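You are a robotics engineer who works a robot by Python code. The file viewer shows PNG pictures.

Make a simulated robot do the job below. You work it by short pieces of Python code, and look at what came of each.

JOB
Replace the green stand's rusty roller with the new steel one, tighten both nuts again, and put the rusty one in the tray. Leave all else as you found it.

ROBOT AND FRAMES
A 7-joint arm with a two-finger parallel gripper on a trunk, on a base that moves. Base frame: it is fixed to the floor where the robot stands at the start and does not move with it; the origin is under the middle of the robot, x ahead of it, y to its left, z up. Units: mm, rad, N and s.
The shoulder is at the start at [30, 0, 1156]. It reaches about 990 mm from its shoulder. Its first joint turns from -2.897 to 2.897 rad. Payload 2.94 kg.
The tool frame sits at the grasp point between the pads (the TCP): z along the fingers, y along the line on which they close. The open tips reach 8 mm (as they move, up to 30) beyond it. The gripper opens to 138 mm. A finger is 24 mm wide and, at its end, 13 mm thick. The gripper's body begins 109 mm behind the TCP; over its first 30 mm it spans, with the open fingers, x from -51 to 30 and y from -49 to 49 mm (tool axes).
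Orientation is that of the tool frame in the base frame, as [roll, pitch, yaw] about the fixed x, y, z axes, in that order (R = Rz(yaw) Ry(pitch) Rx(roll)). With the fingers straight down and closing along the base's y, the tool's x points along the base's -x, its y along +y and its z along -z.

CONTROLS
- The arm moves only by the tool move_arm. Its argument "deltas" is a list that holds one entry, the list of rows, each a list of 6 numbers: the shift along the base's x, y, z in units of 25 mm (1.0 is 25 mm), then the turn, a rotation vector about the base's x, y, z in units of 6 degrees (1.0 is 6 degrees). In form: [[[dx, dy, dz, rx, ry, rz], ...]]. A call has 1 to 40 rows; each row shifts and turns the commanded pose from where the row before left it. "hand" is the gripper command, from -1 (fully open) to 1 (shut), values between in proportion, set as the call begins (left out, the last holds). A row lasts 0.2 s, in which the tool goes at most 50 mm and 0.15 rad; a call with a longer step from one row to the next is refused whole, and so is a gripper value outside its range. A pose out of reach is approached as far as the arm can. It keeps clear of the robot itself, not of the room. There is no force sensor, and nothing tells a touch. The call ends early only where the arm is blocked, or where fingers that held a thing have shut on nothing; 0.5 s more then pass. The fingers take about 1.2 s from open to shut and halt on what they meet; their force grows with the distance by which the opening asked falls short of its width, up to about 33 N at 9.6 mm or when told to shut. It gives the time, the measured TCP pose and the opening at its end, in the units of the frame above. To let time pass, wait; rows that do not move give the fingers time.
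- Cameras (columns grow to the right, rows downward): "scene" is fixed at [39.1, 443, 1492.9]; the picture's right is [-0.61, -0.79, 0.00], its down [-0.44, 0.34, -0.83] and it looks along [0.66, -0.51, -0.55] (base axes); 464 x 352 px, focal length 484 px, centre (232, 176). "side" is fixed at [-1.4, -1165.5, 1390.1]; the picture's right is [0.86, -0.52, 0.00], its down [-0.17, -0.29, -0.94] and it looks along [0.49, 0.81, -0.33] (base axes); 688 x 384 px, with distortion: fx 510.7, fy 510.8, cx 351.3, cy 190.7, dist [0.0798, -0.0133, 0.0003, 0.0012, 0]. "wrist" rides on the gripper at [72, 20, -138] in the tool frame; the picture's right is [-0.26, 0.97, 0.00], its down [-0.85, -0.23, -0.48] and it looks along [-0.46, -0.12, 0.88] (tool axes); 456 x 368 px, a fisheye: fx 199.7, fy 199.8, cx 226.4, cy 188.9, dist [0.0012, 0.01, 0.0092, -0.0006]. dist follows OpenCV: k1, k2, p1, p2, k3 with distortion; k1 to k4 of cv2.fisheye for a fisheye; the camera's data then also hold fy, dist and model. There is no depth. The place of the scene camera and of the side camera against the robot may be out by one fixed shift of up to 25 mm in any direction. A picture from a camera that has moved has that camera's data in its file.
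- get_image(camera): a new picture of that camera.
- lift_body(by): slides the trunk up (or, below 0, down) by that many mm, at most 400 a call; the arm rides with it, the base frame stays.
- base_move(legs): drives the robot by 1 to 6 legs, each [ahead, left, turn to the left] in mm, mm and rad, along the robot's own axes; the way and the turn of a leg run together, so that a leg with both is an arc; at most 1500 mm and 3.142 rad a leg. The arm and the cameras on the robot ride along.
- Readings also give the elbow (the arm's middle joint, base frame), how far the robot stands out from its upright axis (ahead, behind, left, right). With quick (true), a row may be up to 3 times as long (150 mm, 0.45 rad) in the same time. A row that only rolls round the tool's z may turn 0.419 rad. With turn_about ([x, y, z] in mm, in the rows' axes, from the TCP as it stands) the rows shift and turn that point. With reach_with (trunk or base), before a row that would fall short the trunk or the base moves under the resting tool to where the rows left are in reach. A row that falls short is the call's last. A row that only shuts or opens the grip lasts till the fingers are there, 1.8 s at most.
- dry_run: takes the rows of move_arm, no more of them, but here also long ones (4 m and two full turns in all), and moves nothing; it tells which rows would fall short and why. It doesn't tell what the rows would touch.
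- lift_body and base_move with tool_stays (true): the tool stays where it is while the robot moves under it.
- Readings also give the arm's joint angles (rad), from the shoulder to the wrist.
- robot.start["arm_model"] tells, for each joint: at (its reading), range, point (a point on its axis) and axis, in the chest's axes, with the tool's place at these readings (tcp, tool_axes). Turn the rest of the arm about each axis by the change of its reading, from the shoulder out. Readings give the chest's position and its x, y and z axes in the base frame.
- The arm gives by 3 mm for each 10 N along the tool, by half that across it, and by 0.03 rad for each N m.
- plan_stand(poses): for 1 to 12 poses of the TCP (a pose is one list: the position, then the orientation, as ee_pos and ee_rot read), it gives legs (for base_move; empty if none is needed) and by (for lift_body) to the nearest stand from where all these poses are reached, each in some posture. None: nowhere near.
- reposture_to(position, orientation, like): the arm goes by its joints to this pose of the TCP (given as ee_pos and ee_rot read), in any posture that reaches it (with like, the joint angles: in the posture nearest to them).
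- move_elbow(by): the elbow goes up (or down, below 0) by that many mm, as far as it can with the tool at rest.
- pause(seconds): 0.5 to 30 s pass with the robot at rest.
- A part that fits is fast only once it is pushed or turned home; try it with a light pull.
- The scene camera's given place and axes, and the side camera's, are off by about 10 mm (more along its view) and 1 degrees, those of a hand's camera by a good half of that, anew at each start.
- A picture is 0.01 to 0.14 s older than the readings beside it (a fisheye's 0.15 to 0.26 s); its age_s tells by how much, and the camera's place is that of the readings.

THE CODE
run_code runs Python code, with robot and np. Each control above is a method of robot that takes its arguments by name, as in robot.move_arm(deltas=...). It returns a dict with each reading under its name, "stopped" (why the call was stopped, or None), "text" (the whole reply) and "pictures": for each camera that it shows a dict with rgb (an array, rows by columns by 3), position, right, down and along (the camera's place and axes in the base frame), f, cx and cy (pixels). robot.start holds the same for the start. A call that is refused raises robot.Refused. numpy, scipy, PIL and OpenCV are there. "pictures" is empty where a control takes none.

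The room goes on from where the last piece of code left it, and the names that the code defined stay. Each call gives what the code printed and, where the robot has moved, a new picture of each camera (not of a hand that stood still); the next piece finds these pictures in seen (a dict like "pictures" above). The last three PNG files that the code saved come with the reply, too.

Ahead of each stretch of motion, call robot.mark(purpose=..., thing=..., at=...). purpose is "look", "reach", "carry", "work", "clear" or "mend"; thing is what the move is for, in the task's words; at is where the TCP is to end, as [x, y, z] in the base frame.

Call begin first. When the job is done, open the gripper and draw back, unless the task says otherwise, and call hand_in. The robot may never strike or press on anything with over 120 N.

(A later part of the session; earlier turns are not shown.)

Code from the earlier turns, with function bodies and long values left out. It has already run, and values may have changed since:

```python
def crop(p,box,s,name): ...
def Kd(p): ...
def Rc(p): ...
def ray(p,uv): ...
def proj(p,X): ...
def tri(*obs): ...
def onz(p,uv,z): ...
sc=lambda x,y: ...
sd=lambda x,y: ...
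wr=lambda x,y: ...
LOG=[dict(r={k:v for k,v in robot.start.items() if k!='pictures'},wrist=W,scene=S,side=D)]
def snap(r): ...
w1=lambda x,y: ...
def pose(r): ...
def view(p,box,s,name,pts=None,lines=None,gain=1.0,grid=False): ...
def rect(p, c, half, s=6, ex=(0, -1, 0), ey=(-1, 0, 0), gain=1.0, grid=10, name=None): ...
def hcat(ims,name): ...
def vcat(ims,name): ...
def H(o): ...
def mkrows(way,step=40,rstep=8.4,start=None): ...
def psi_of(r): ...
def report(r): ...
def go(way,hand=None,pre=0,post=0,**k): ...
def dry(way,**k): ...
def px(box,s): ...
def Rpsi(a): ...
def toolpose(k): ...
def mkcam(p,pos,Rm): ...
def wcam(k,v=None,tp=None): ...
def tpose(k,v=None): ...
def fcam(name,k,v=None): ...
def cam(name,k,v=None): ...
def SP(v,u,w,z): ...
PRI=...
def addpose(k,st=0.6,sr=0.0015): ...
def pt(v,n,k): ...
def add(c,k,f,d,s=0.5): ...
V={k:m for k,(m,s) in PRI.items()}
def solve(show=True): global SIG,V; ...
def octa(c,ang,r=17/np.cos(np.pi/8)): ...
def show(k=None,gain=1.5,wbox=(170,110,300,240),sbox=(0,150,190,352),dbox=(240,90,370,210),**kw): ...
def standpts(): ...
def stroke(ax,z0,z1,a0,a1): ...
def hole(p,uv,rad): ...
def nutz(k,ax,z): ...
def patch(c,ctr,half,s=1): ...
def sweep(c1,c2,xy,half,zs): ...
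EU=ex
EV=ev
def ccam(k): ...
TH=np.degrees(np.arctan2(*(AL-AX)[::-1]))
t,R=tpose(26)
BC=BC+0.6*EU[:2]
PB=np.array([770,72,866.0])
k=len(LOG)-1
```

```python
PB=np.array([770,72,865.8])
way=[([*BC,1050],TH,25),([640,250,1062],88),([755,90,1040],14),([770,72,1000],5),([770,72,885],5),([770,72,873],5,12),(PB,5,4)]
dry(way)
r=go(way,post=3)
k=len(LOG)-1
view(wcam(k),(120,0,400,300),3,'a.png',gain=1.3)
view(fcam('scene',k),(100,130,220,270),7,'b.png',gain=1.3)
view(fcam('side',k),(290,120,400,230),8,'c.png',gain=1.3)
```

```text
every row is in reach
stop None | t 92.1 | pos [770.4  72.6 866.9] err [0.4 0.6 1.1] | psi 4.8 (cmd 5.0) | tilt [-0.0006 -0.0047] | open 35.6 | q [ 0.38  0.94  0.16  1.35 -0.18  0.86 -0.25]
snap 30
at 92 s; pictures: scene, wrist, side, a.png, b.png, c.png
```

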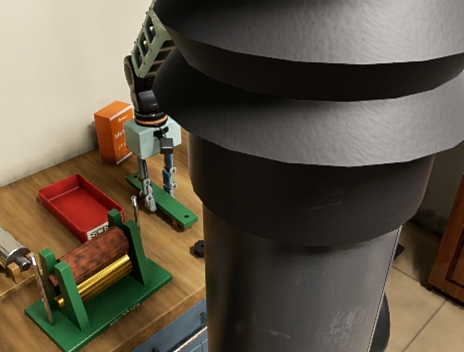

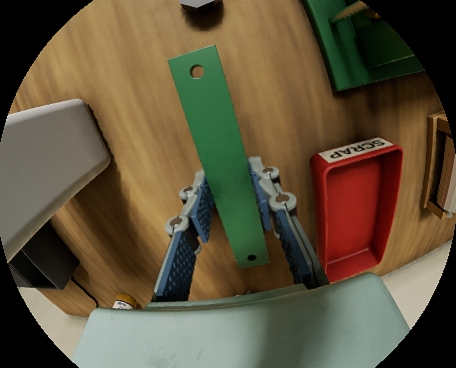

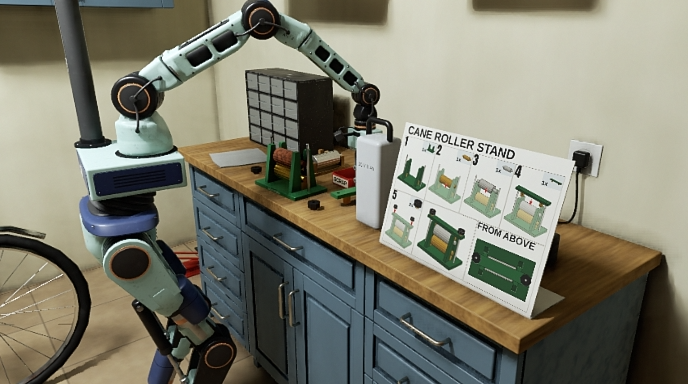

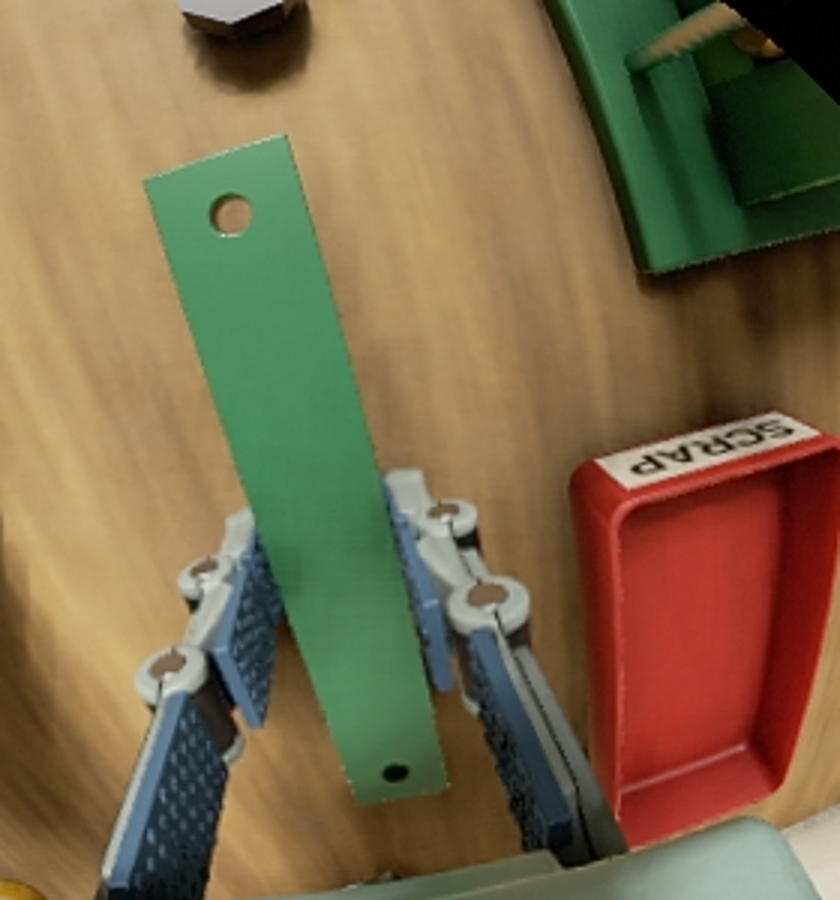

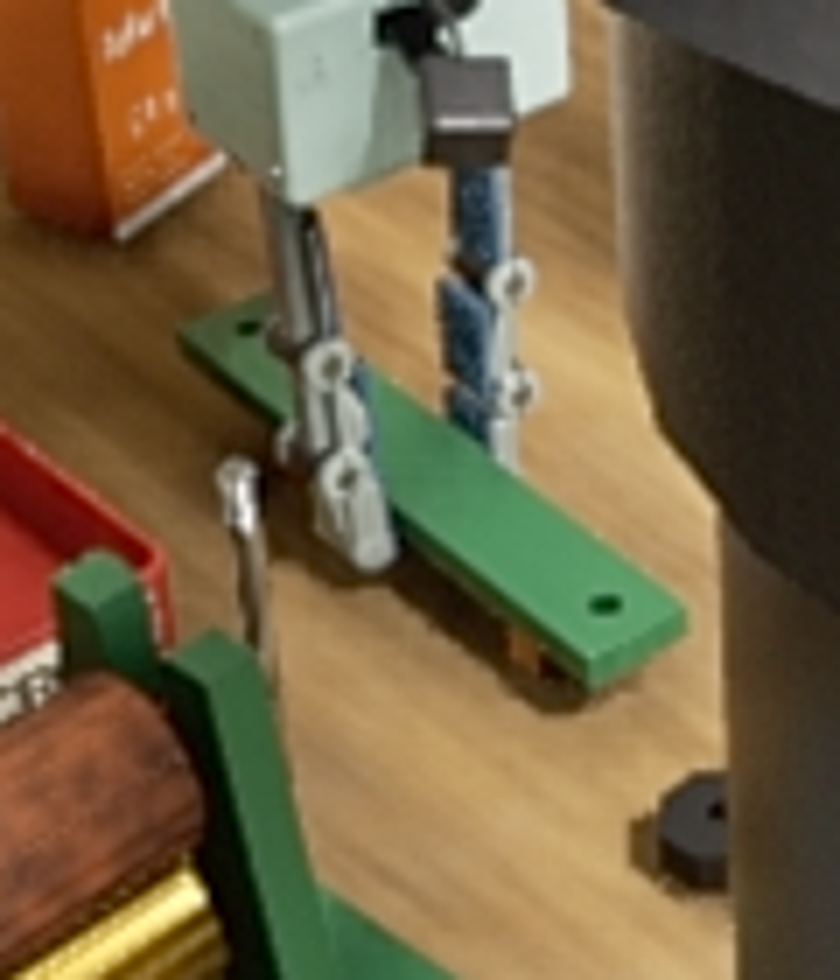

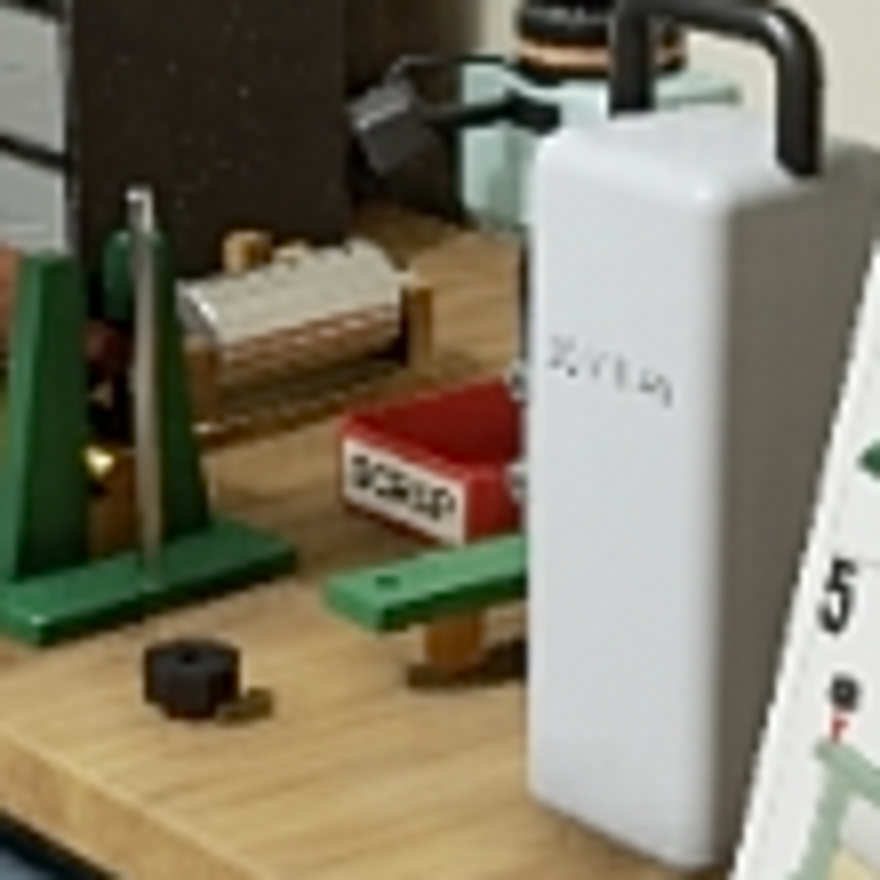

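```python
a=np.radians(4);tx=np.array([np.cos(a),np.sin(a),0]);ty=np.array([-np.sin(a),np.cos(a),0])
hcat([rect(wcam(k),[850,220,856],(65,115),3,ex=-ty,ey=-tx) for k in (5,29,30)],'a.png')
a=np.radians(15);sx=np.array([np.cos(a),np.sin(a),0]);sy=np.array([-np.sin(a),np.cos(a),0])
hcat([rect(wcam(k),[795,378,865],(48,110),4,ex=-sy,ey=-sx,gain=1.3) for k in (5,29,21)],'b.png')
hcat([rect(c,[795,378,865],(48,110),4,ex=-sy,ey=-sx,gain=1.3) for c in (wcam(1),wcam(28),fcam('scene',30))],'c.png')
```

```text
at 92 s; pictures: a.png, b.png, c.png
```

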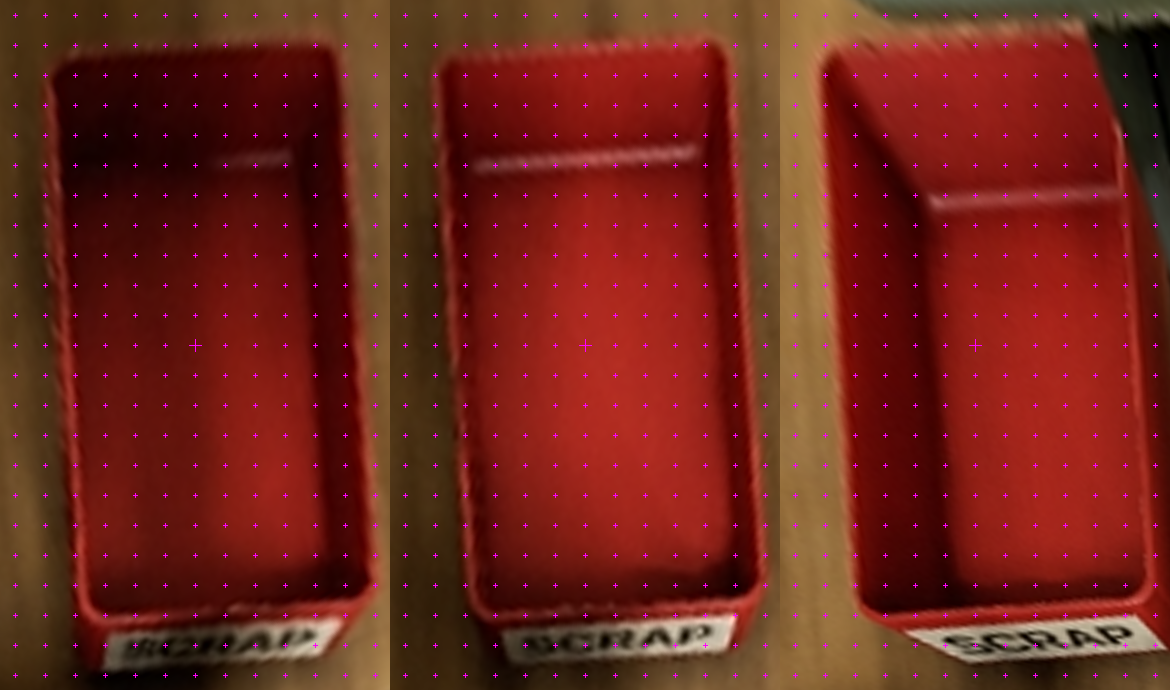

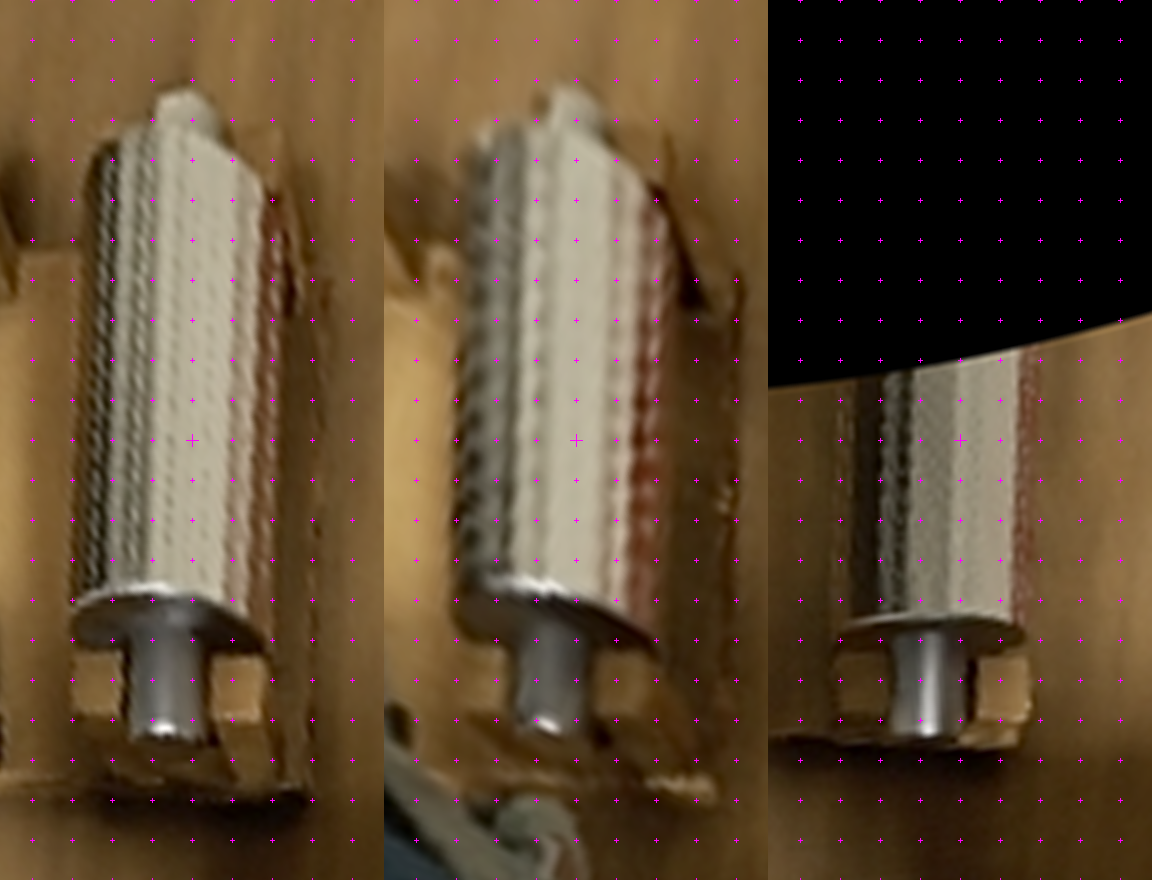

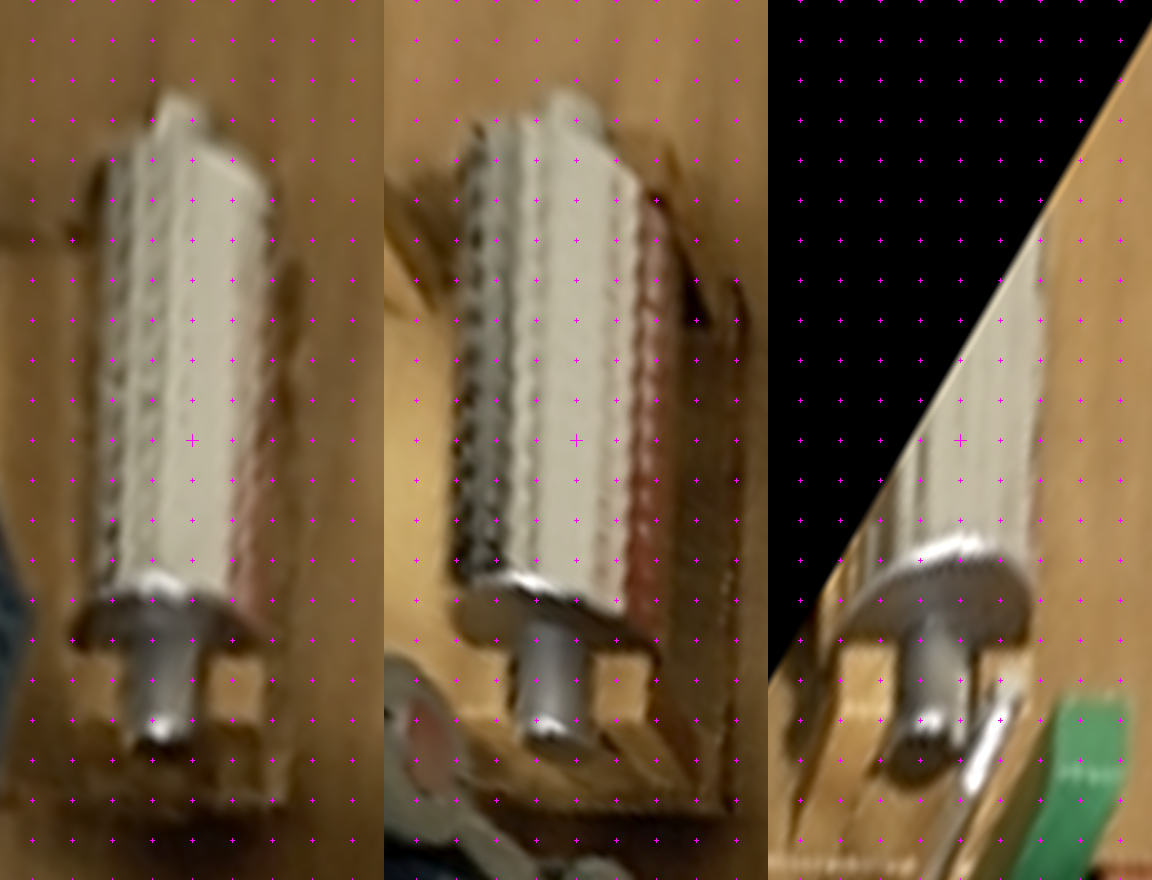

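```python
robot.mark(purpose='clear',thing='top bar',at=[770,72,910])
r=go([(PB,5)],hand=H(74),post=1)
def barholes(k): return hole(LOG[k]['wrist'],(251.5,257),(7,5.5))
print([barholes(k) for k in (29,30,31)])
SC=np.array([V['cx'],V['cy']])
robot.mark(purpose='reach',thing='rusty roller',at=[*SC,934])
r=go([([770,72,905],5,20),([760,85,1000],25),([715,145,1045],50),([630,262,1040],94),([*SC,1015],TH),([*SC,985],TH,16)],post=3)
k=len(LOG)-1
view(wcam(k),(140,20,320,290),4,'a.png',gain=1.5,pts=standpts()[4:-2]+[pt(V,'rod R',0),pt(V,'rod L',0)])
hcat([rect(wcam(k),[*SC,z],(45,110),5,ex=EV,ey=-EU,gain=1.6) for z in (917,955)],'b.png')
view(fcam('scene',k),(0,150,210,352),5,'c.png',gain=1.3)
```

```text
stop None | t 93.1 | pos [770.9  72.5 867.3] err [0.9 0.5 1.5] | psi 4.8 (cmd 5.0) | tilt [-0.0006 -0.0047] | open 73.6 | q [ 0.38  0.94  0.16  1.35 -0.18  0.87 -0.25]
snap 31
[array([251.61730301, 257.0514885 ]), array([251.49211789, 257.41310095]), array([251.24678758, 256.33107394])]
stop None | t 97.2 | pos [618.3 277.  985.9] err [ 1.1 -0.   0.9] | psi 102.2 (cmd 102.0) | tilt [ 0.001  -0.0018] | open 73.6 | q [ 0.44  0.41  0.64  2.02 -0.34  0.81 -1.38]
snap 32
at 97 s; pictures: scene, wrist, side, a.png, b.png, c.png
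```

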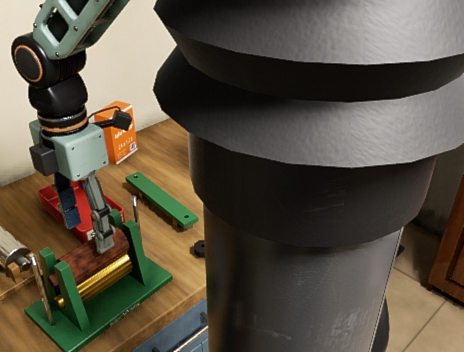

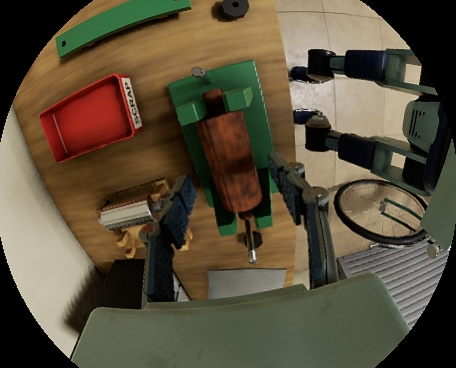

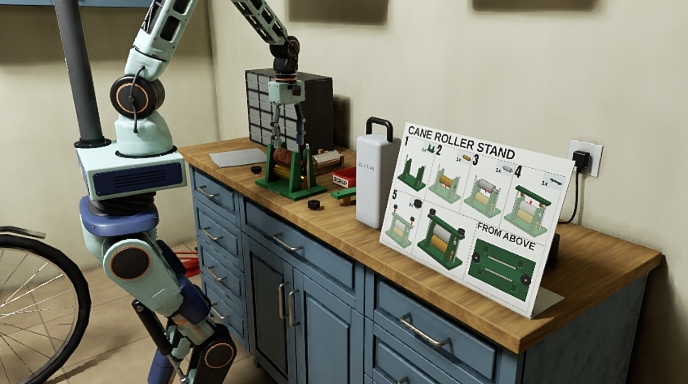

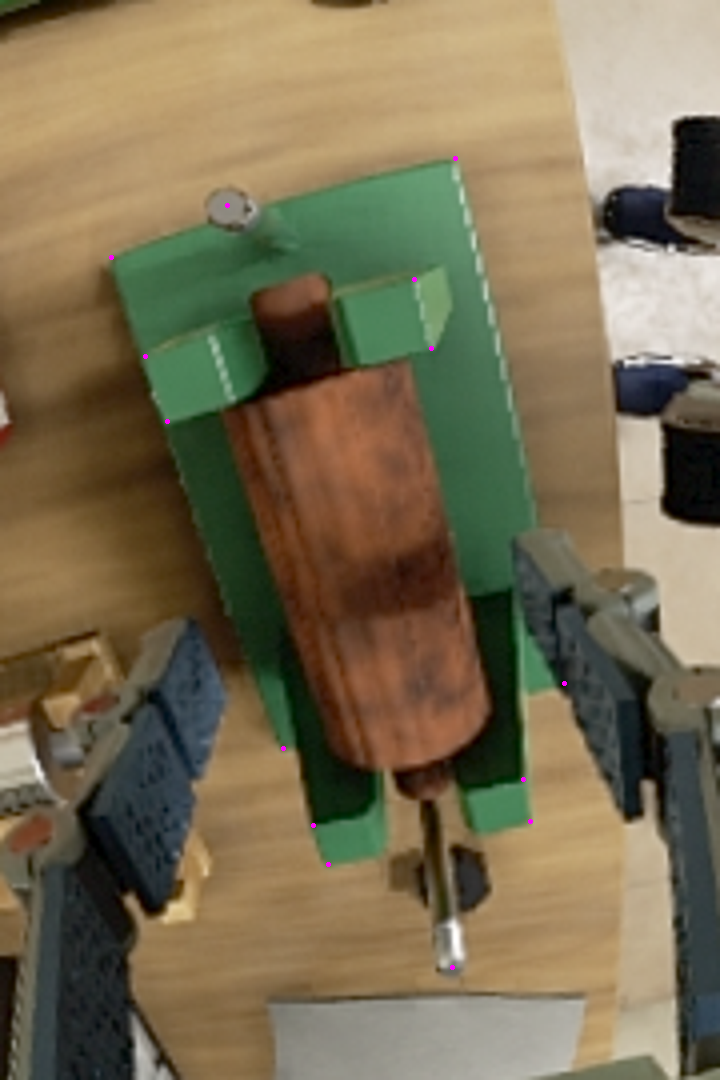

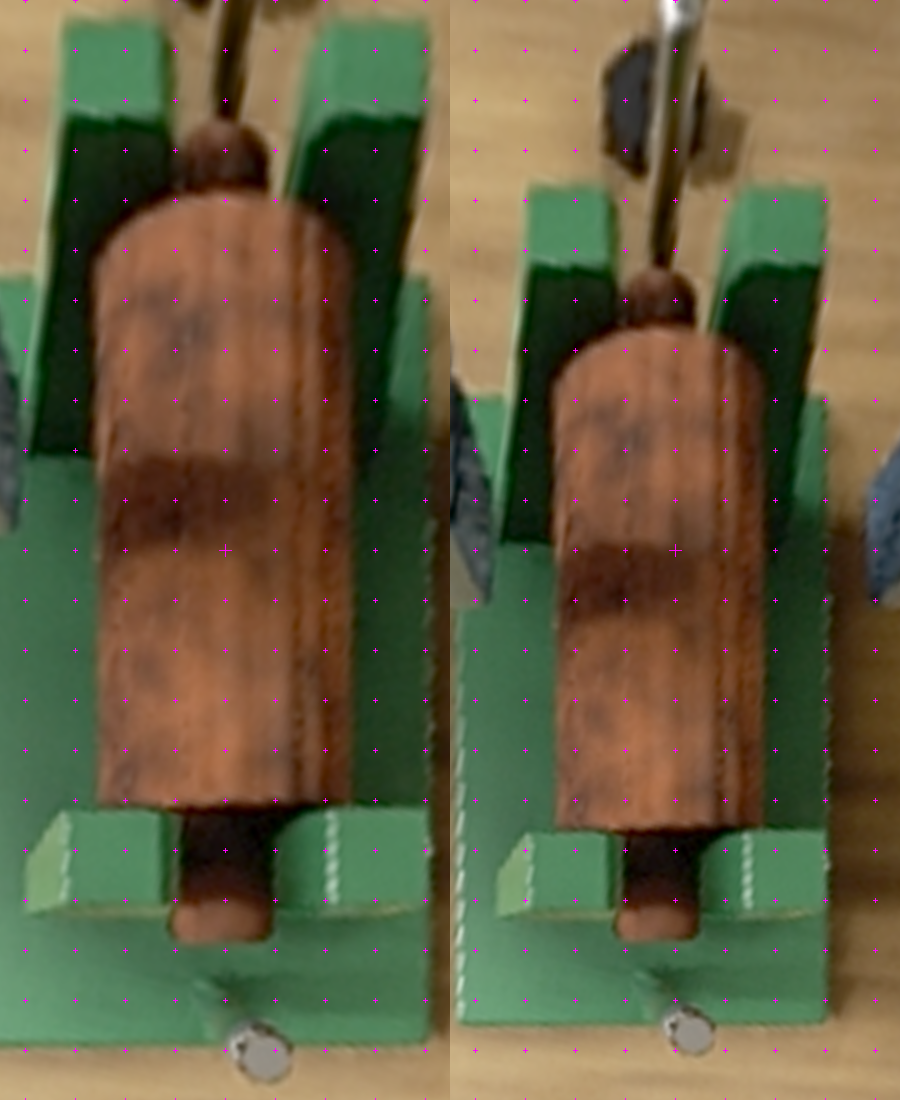

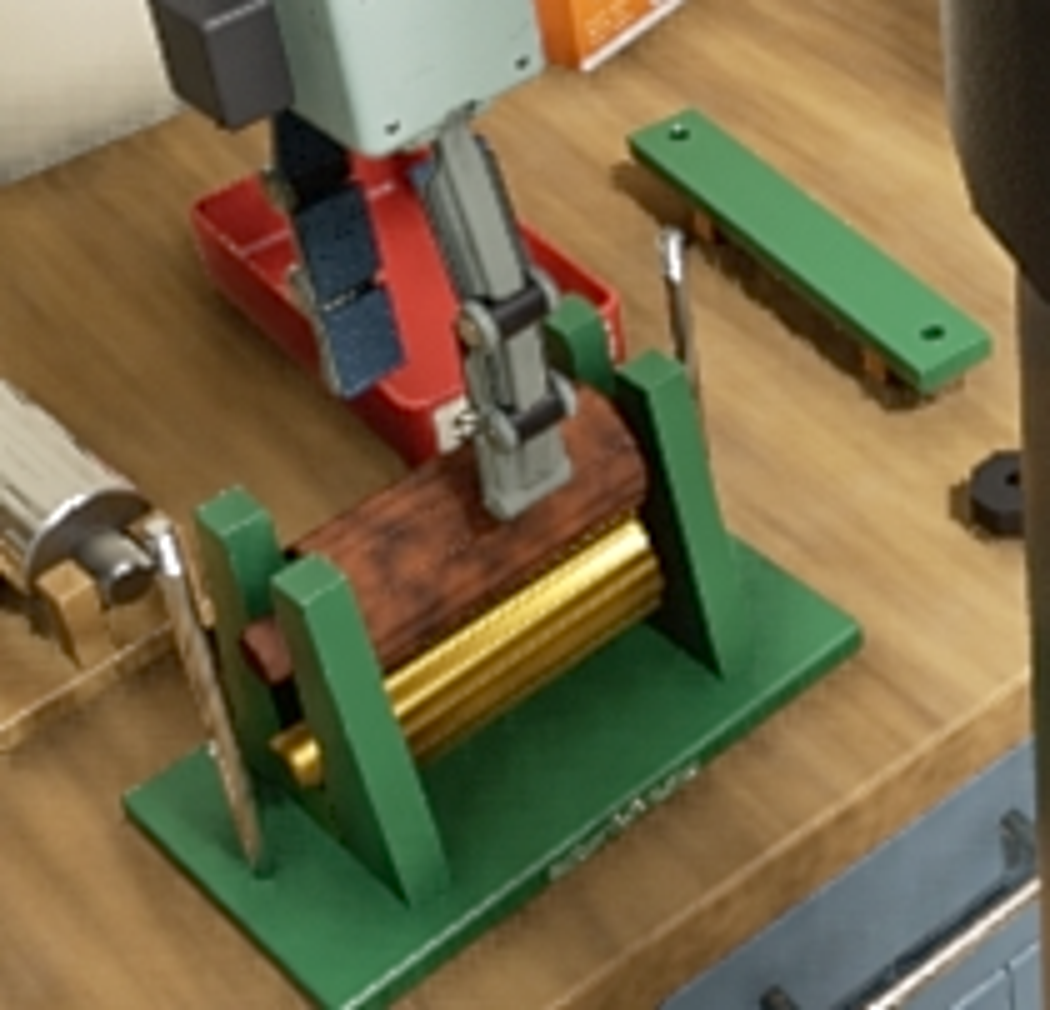

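```python
RC=SC+0.7*EU[:2]
r=go([([*RC,934],TH,17)],post=3)
r=go([([*RC,934],TH)],hand=1,post=1)
TR=np.array([856,215.4,862.5])
robot.mark(purpose='carry',thing='rusty roller',at=list(TR))
if 44<r['opening']<55:
    r=go([([*RC,942],TH,4),([*RC,1005],TH,12)],post=3)
k=len(LOG)-1
hcat([view(wcam(j),(150,40,310,300),3,None,gain=1.5) for j in (k-1,k)],'a.png')
view(fcam('scene',k),(0,150,210,352),5,'b.png',gain=1.3,pts=standpts()[4:-2])
view(fcam('side',k),(240,90,370,210),7,'c.png',gain=1.3)
```

```text
stop None | t 98.7 | pos [618.2 278.4 934.6] err [1.1 0.7 0.6] | psi 102.2 (cmd 102.0) | tilt [ 0.001  -0.0018] | open 73.6 | q [ 0.37  0.51  0.57  2.05 -0.43  0.69 -1.31]
snap 33
stop None | t 99.9 | pos [618.1 278.3 934.7] err [1.  0.6 0.7] | psi 102.2 (cmd 102.0) | tilt [-0.0058 -0.0043] | open 49.0 | q [ 0.37  0.52  0.57  2.05 -0.43  0.7  -1.31]
snap 34
stop None | t 102.2 | pos [ 618.6  279.7 1007.6] err [1.5 2.  2.6] | psi 102.2 (cmd 102.0) | tilt [-0.0039 -0.0039] | open 49.0 | q [ 0.45  0.37  0.65  2.   -0.3   0.86 -1.41]
snap 35
at 102 s; pictures: scene, wrist, side, a.png, b.png, c.png
```

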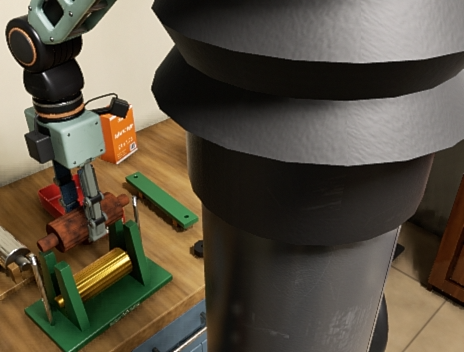

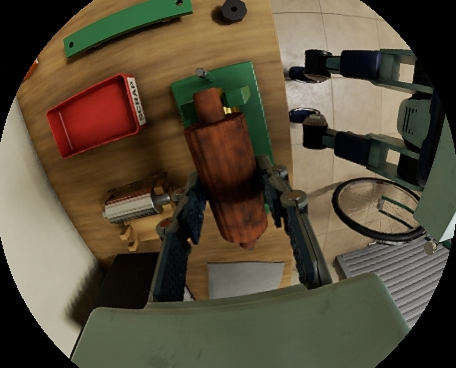

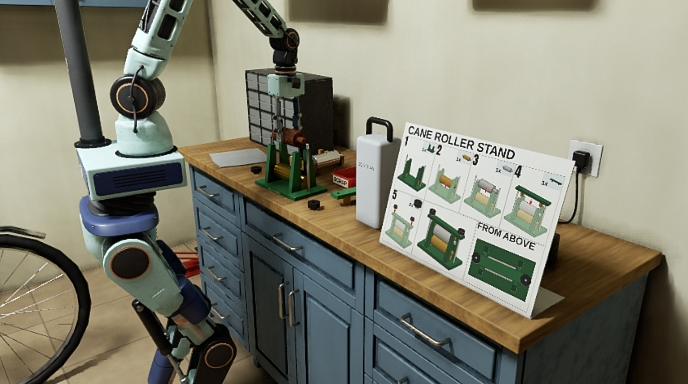

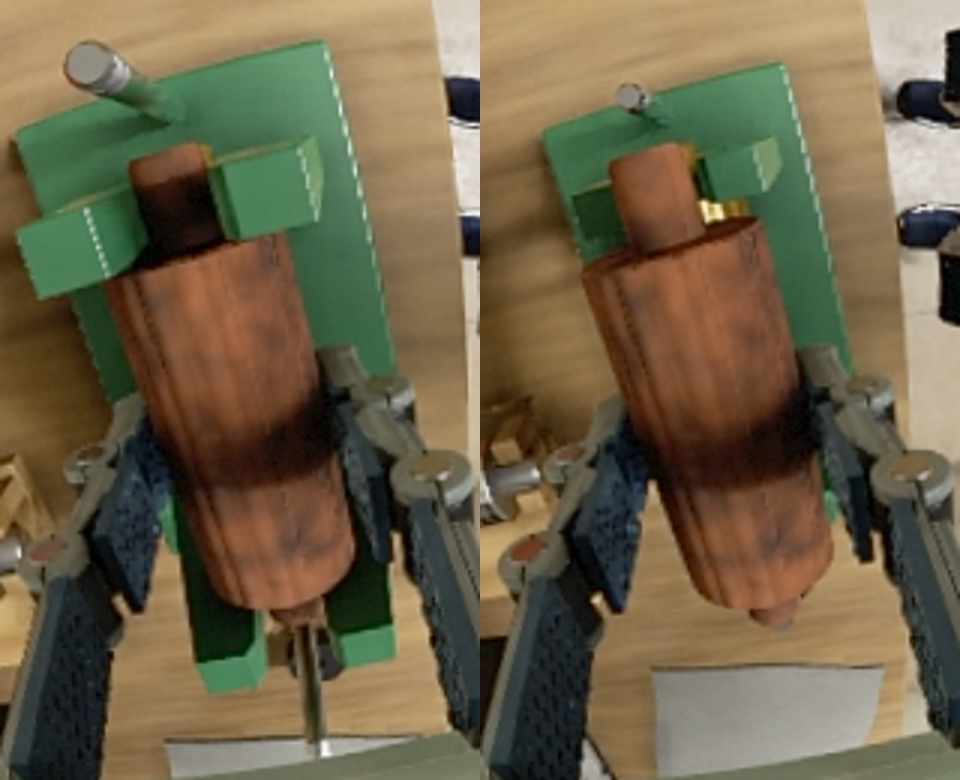

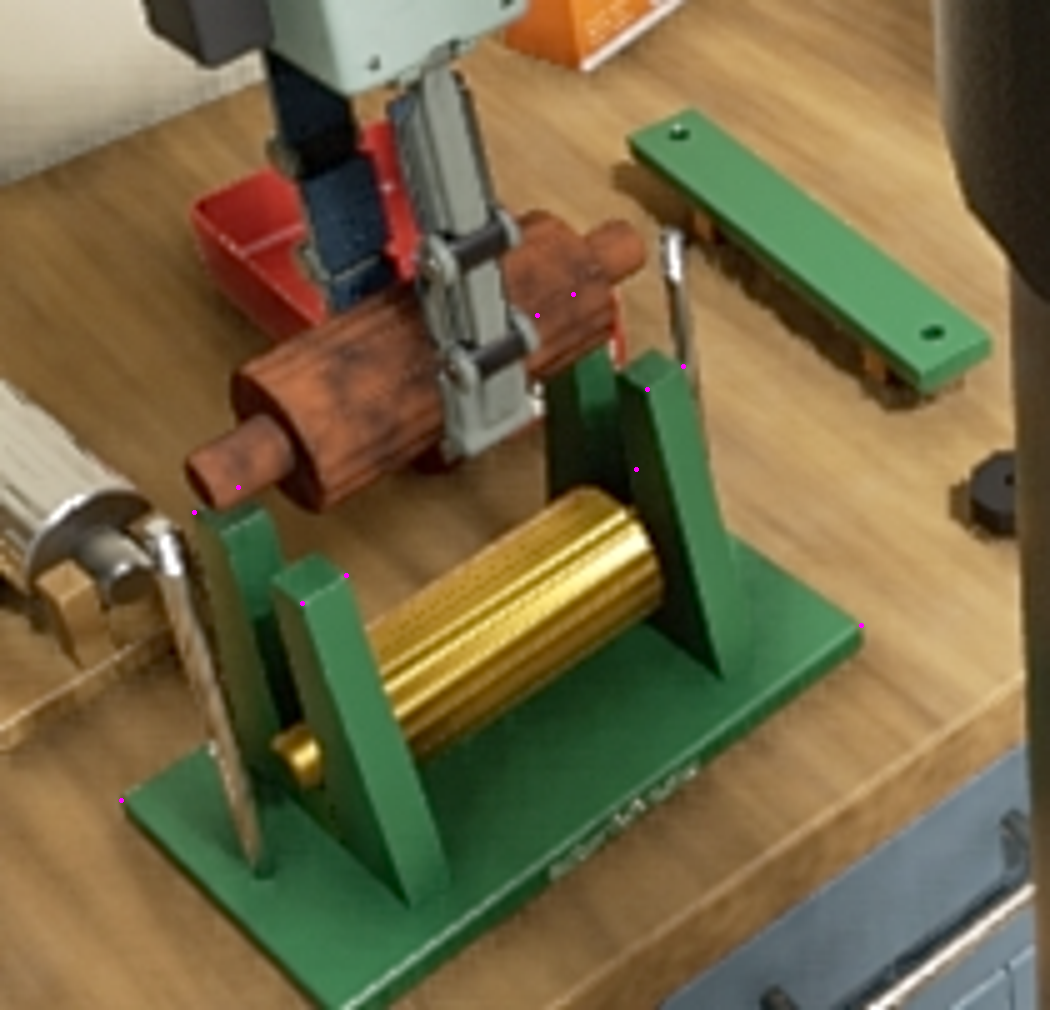

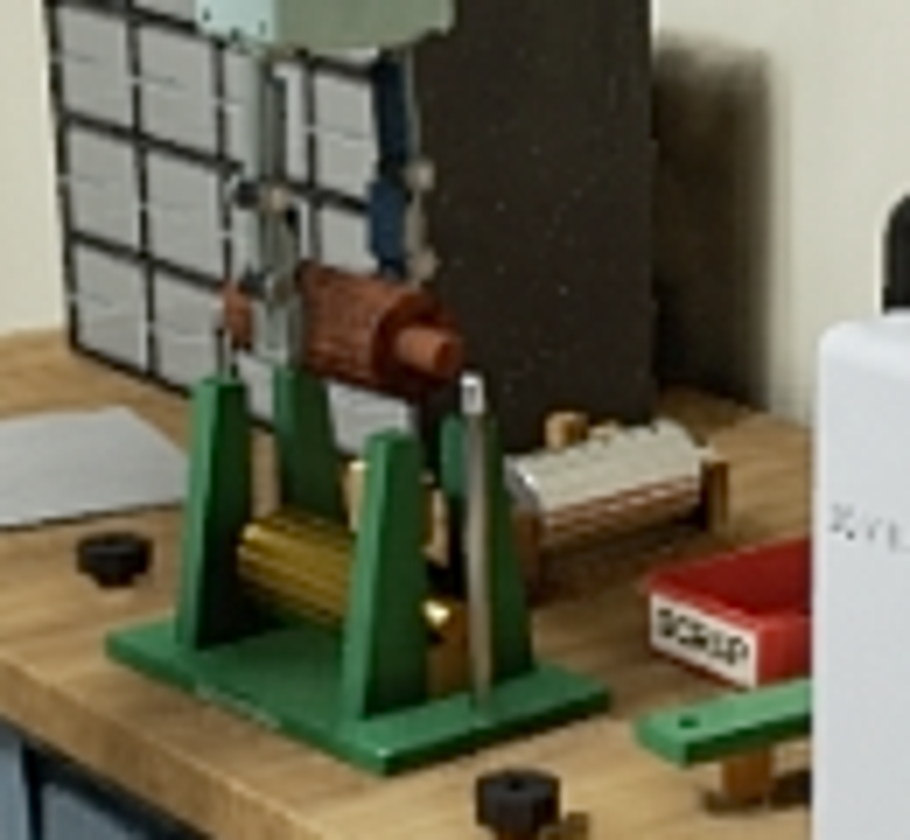

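```python
def circ(c,a,b,r,n=40):
    t=np.linspace(0,2*np.pi,n); return np.array(c)+r*(np.outer(np.cos(t),a)+np.outer(np.sin(t),b))
def roller(c,ax,hl=54,jl=79,r=24.5,jr=9.5):
    ax=np.array(ax,float);b=np.cross(ax,[0,0,1.]);b/=np.linalg.norm(b);u=np.cross(b,ax)
    return [circ(c+s*l*ax,b,u,rr) for s in(-1,1) for l,rr in((hl,r),(jl,jr))]
t,R=tpose(35);L=roller(t+R@[0,0,17],R[:,0])
hcat([view(wcam(35),(165,60,295,260),5,None,gain=1.5,lines=L,pts=standpts()[4:-2]),view(fcam('scene',35),(25,180,140,270),6,None,gain=1.3,lines=L)],'c.png')
way=[([*RC,1030],TH,25),([650,272,1042],92),([820,222,1000],25),([856,215.4,950],8),([856,215.4,906],8,16)]
dry(way+[(TR,8)])
r=go(way,post=3)
k=len(LOG)-1
a=np.radians(8);tx=np.array([np.cos(a),np.sin(a),0]);ty=np.array([-np.sin(a),np.cos(a),0])
rim=[np.array([856,215.4,857])+i*94*tx+j*48.7*ty for i,j in((1,1),(1,-1),(-1,-1),(-1,1),(1,1))]
rimL=[np.linspace(rim[i],rim[i+1],12) for i in range(4)]
view(wcam(k),(120,20,350,300),4,'a.png',gain=1.3,lines=rimL)
view(fcam('scene',k),(0,100,160,260),6,'b.png',gain=1.3,lines=rimL)
```

```text
every row is in reach
stop None | t 106.9 | pos [858.5 214.  907.1] err [ 2.5 -1.4  1.1] | psi 7.8 (cmd 8.0) | tilt [-0.0033  0.0022] | open 49.0 | q [ 0.13  1.07  0.21  0.96 -0.21  1.13 -0.07]
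snap 36
at 107 s; pictures: scene, wrist, side, c.png, a.png, b.png
```

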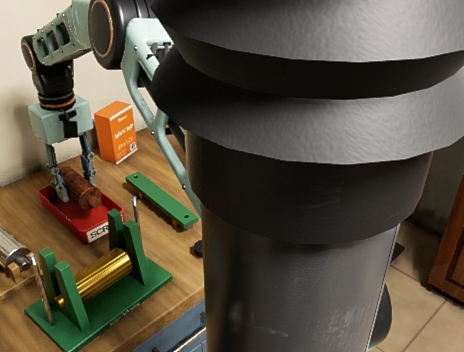

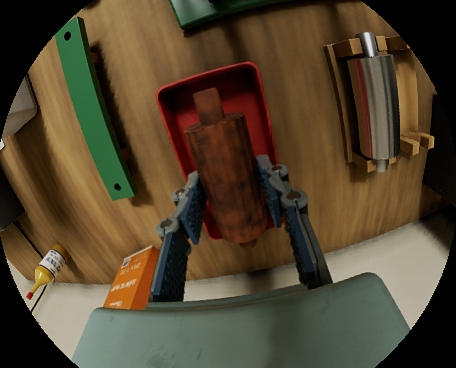

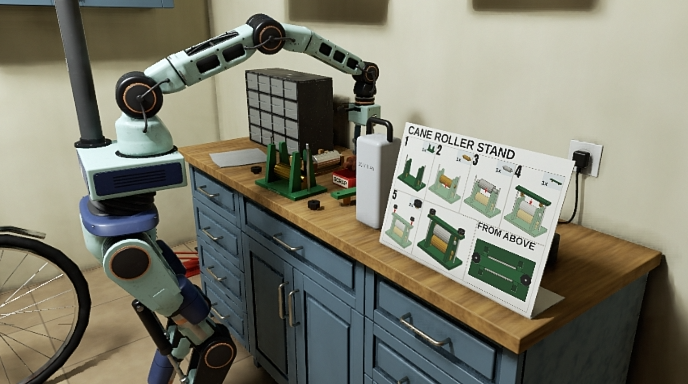

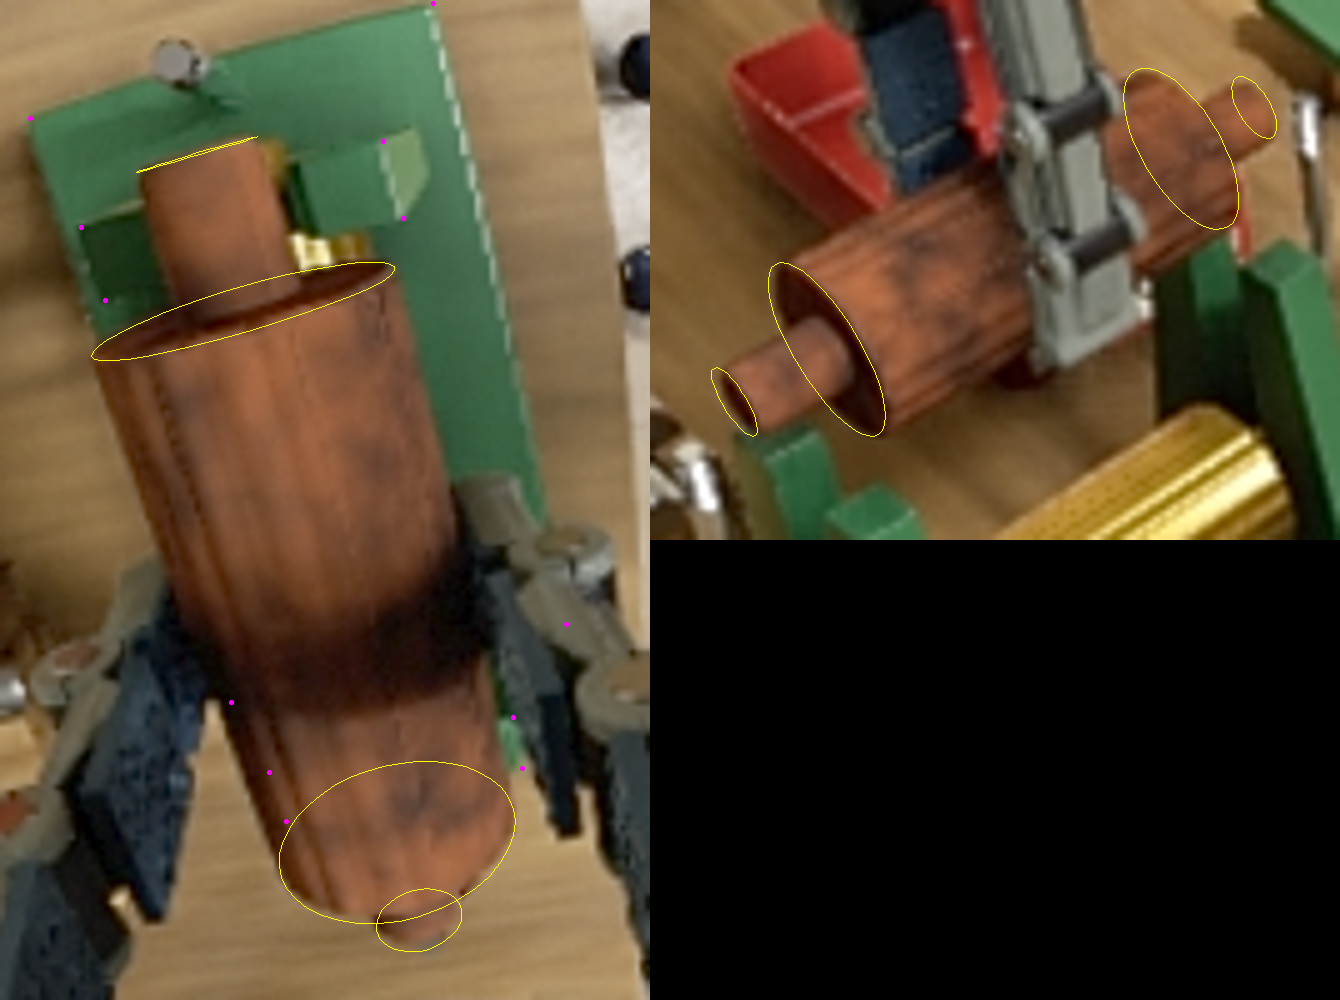

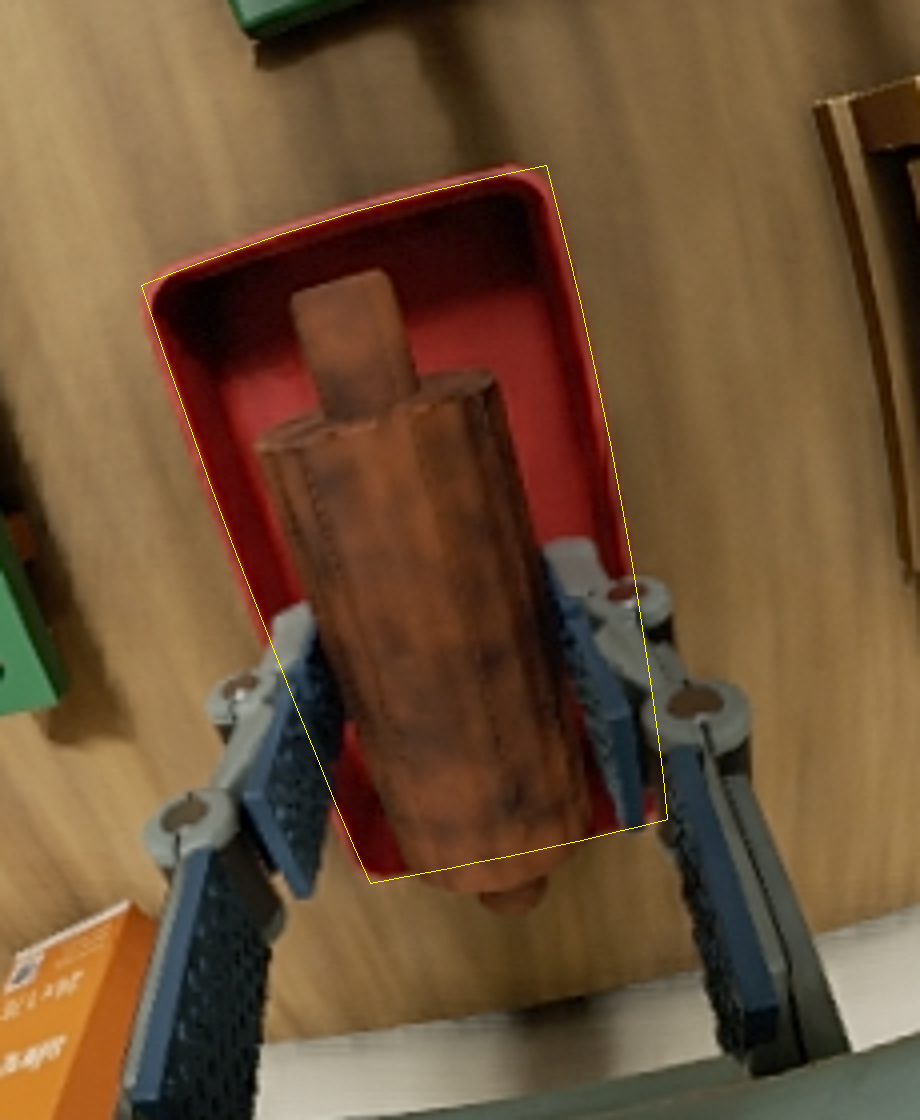

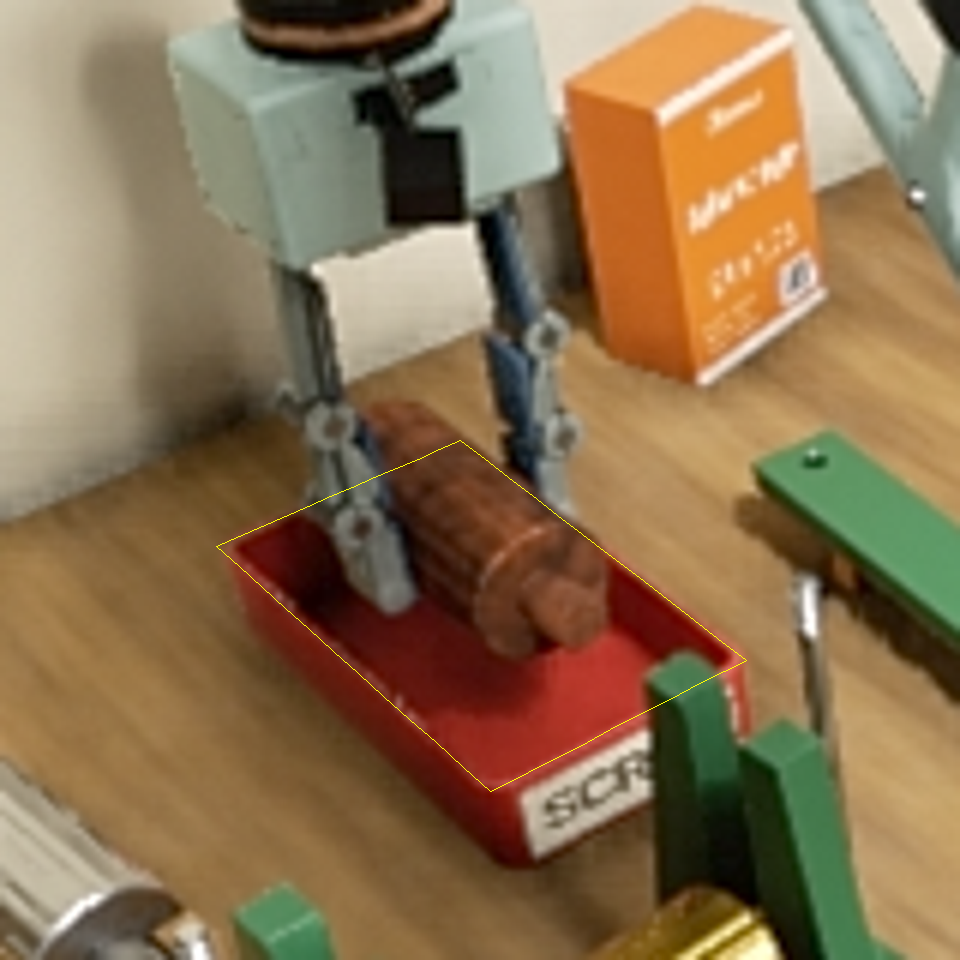

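```python
TR=np.array([854.5,214.8,860.5])
r=go([([854.5,214.8,872],8,12),(TR,8,4)],post=3)
k=len(LOG)-1
view(wcam(k),(120,0,456,300),3,'a.png',gain=1.3,lines=rimL)
view(fcam('scene',k),(0,120,160,280),6,'b.png',gain=1.3,lines=rimL)
a=np.radians(13);sx=np.array([np.cos(a),np.sin(a),0]);L=roller(np.array([796.2,382,865]),sx)
hcat([view(wcam(36),(315,20,440,185),5,None,gain=1.3,lines=L),view(wcam(5),(310,20,420,110),5,None,gain=1.3,lines=L)],'c.png')
```

```text
stop None | t 108.8 | pos [855.8 214.8 865. ] err [1.3 0.  4.5] | psi 7.8 (cmd 8.0) | tilt [-0.0033  0.0022] | open 49.0 | q [ 0.13  1.13  0.2   0.97 -0.21  1.06 -0.07]
snap 37
at 109 s; pictures: scene, wrist, side, a.png, b.png, c.png
```

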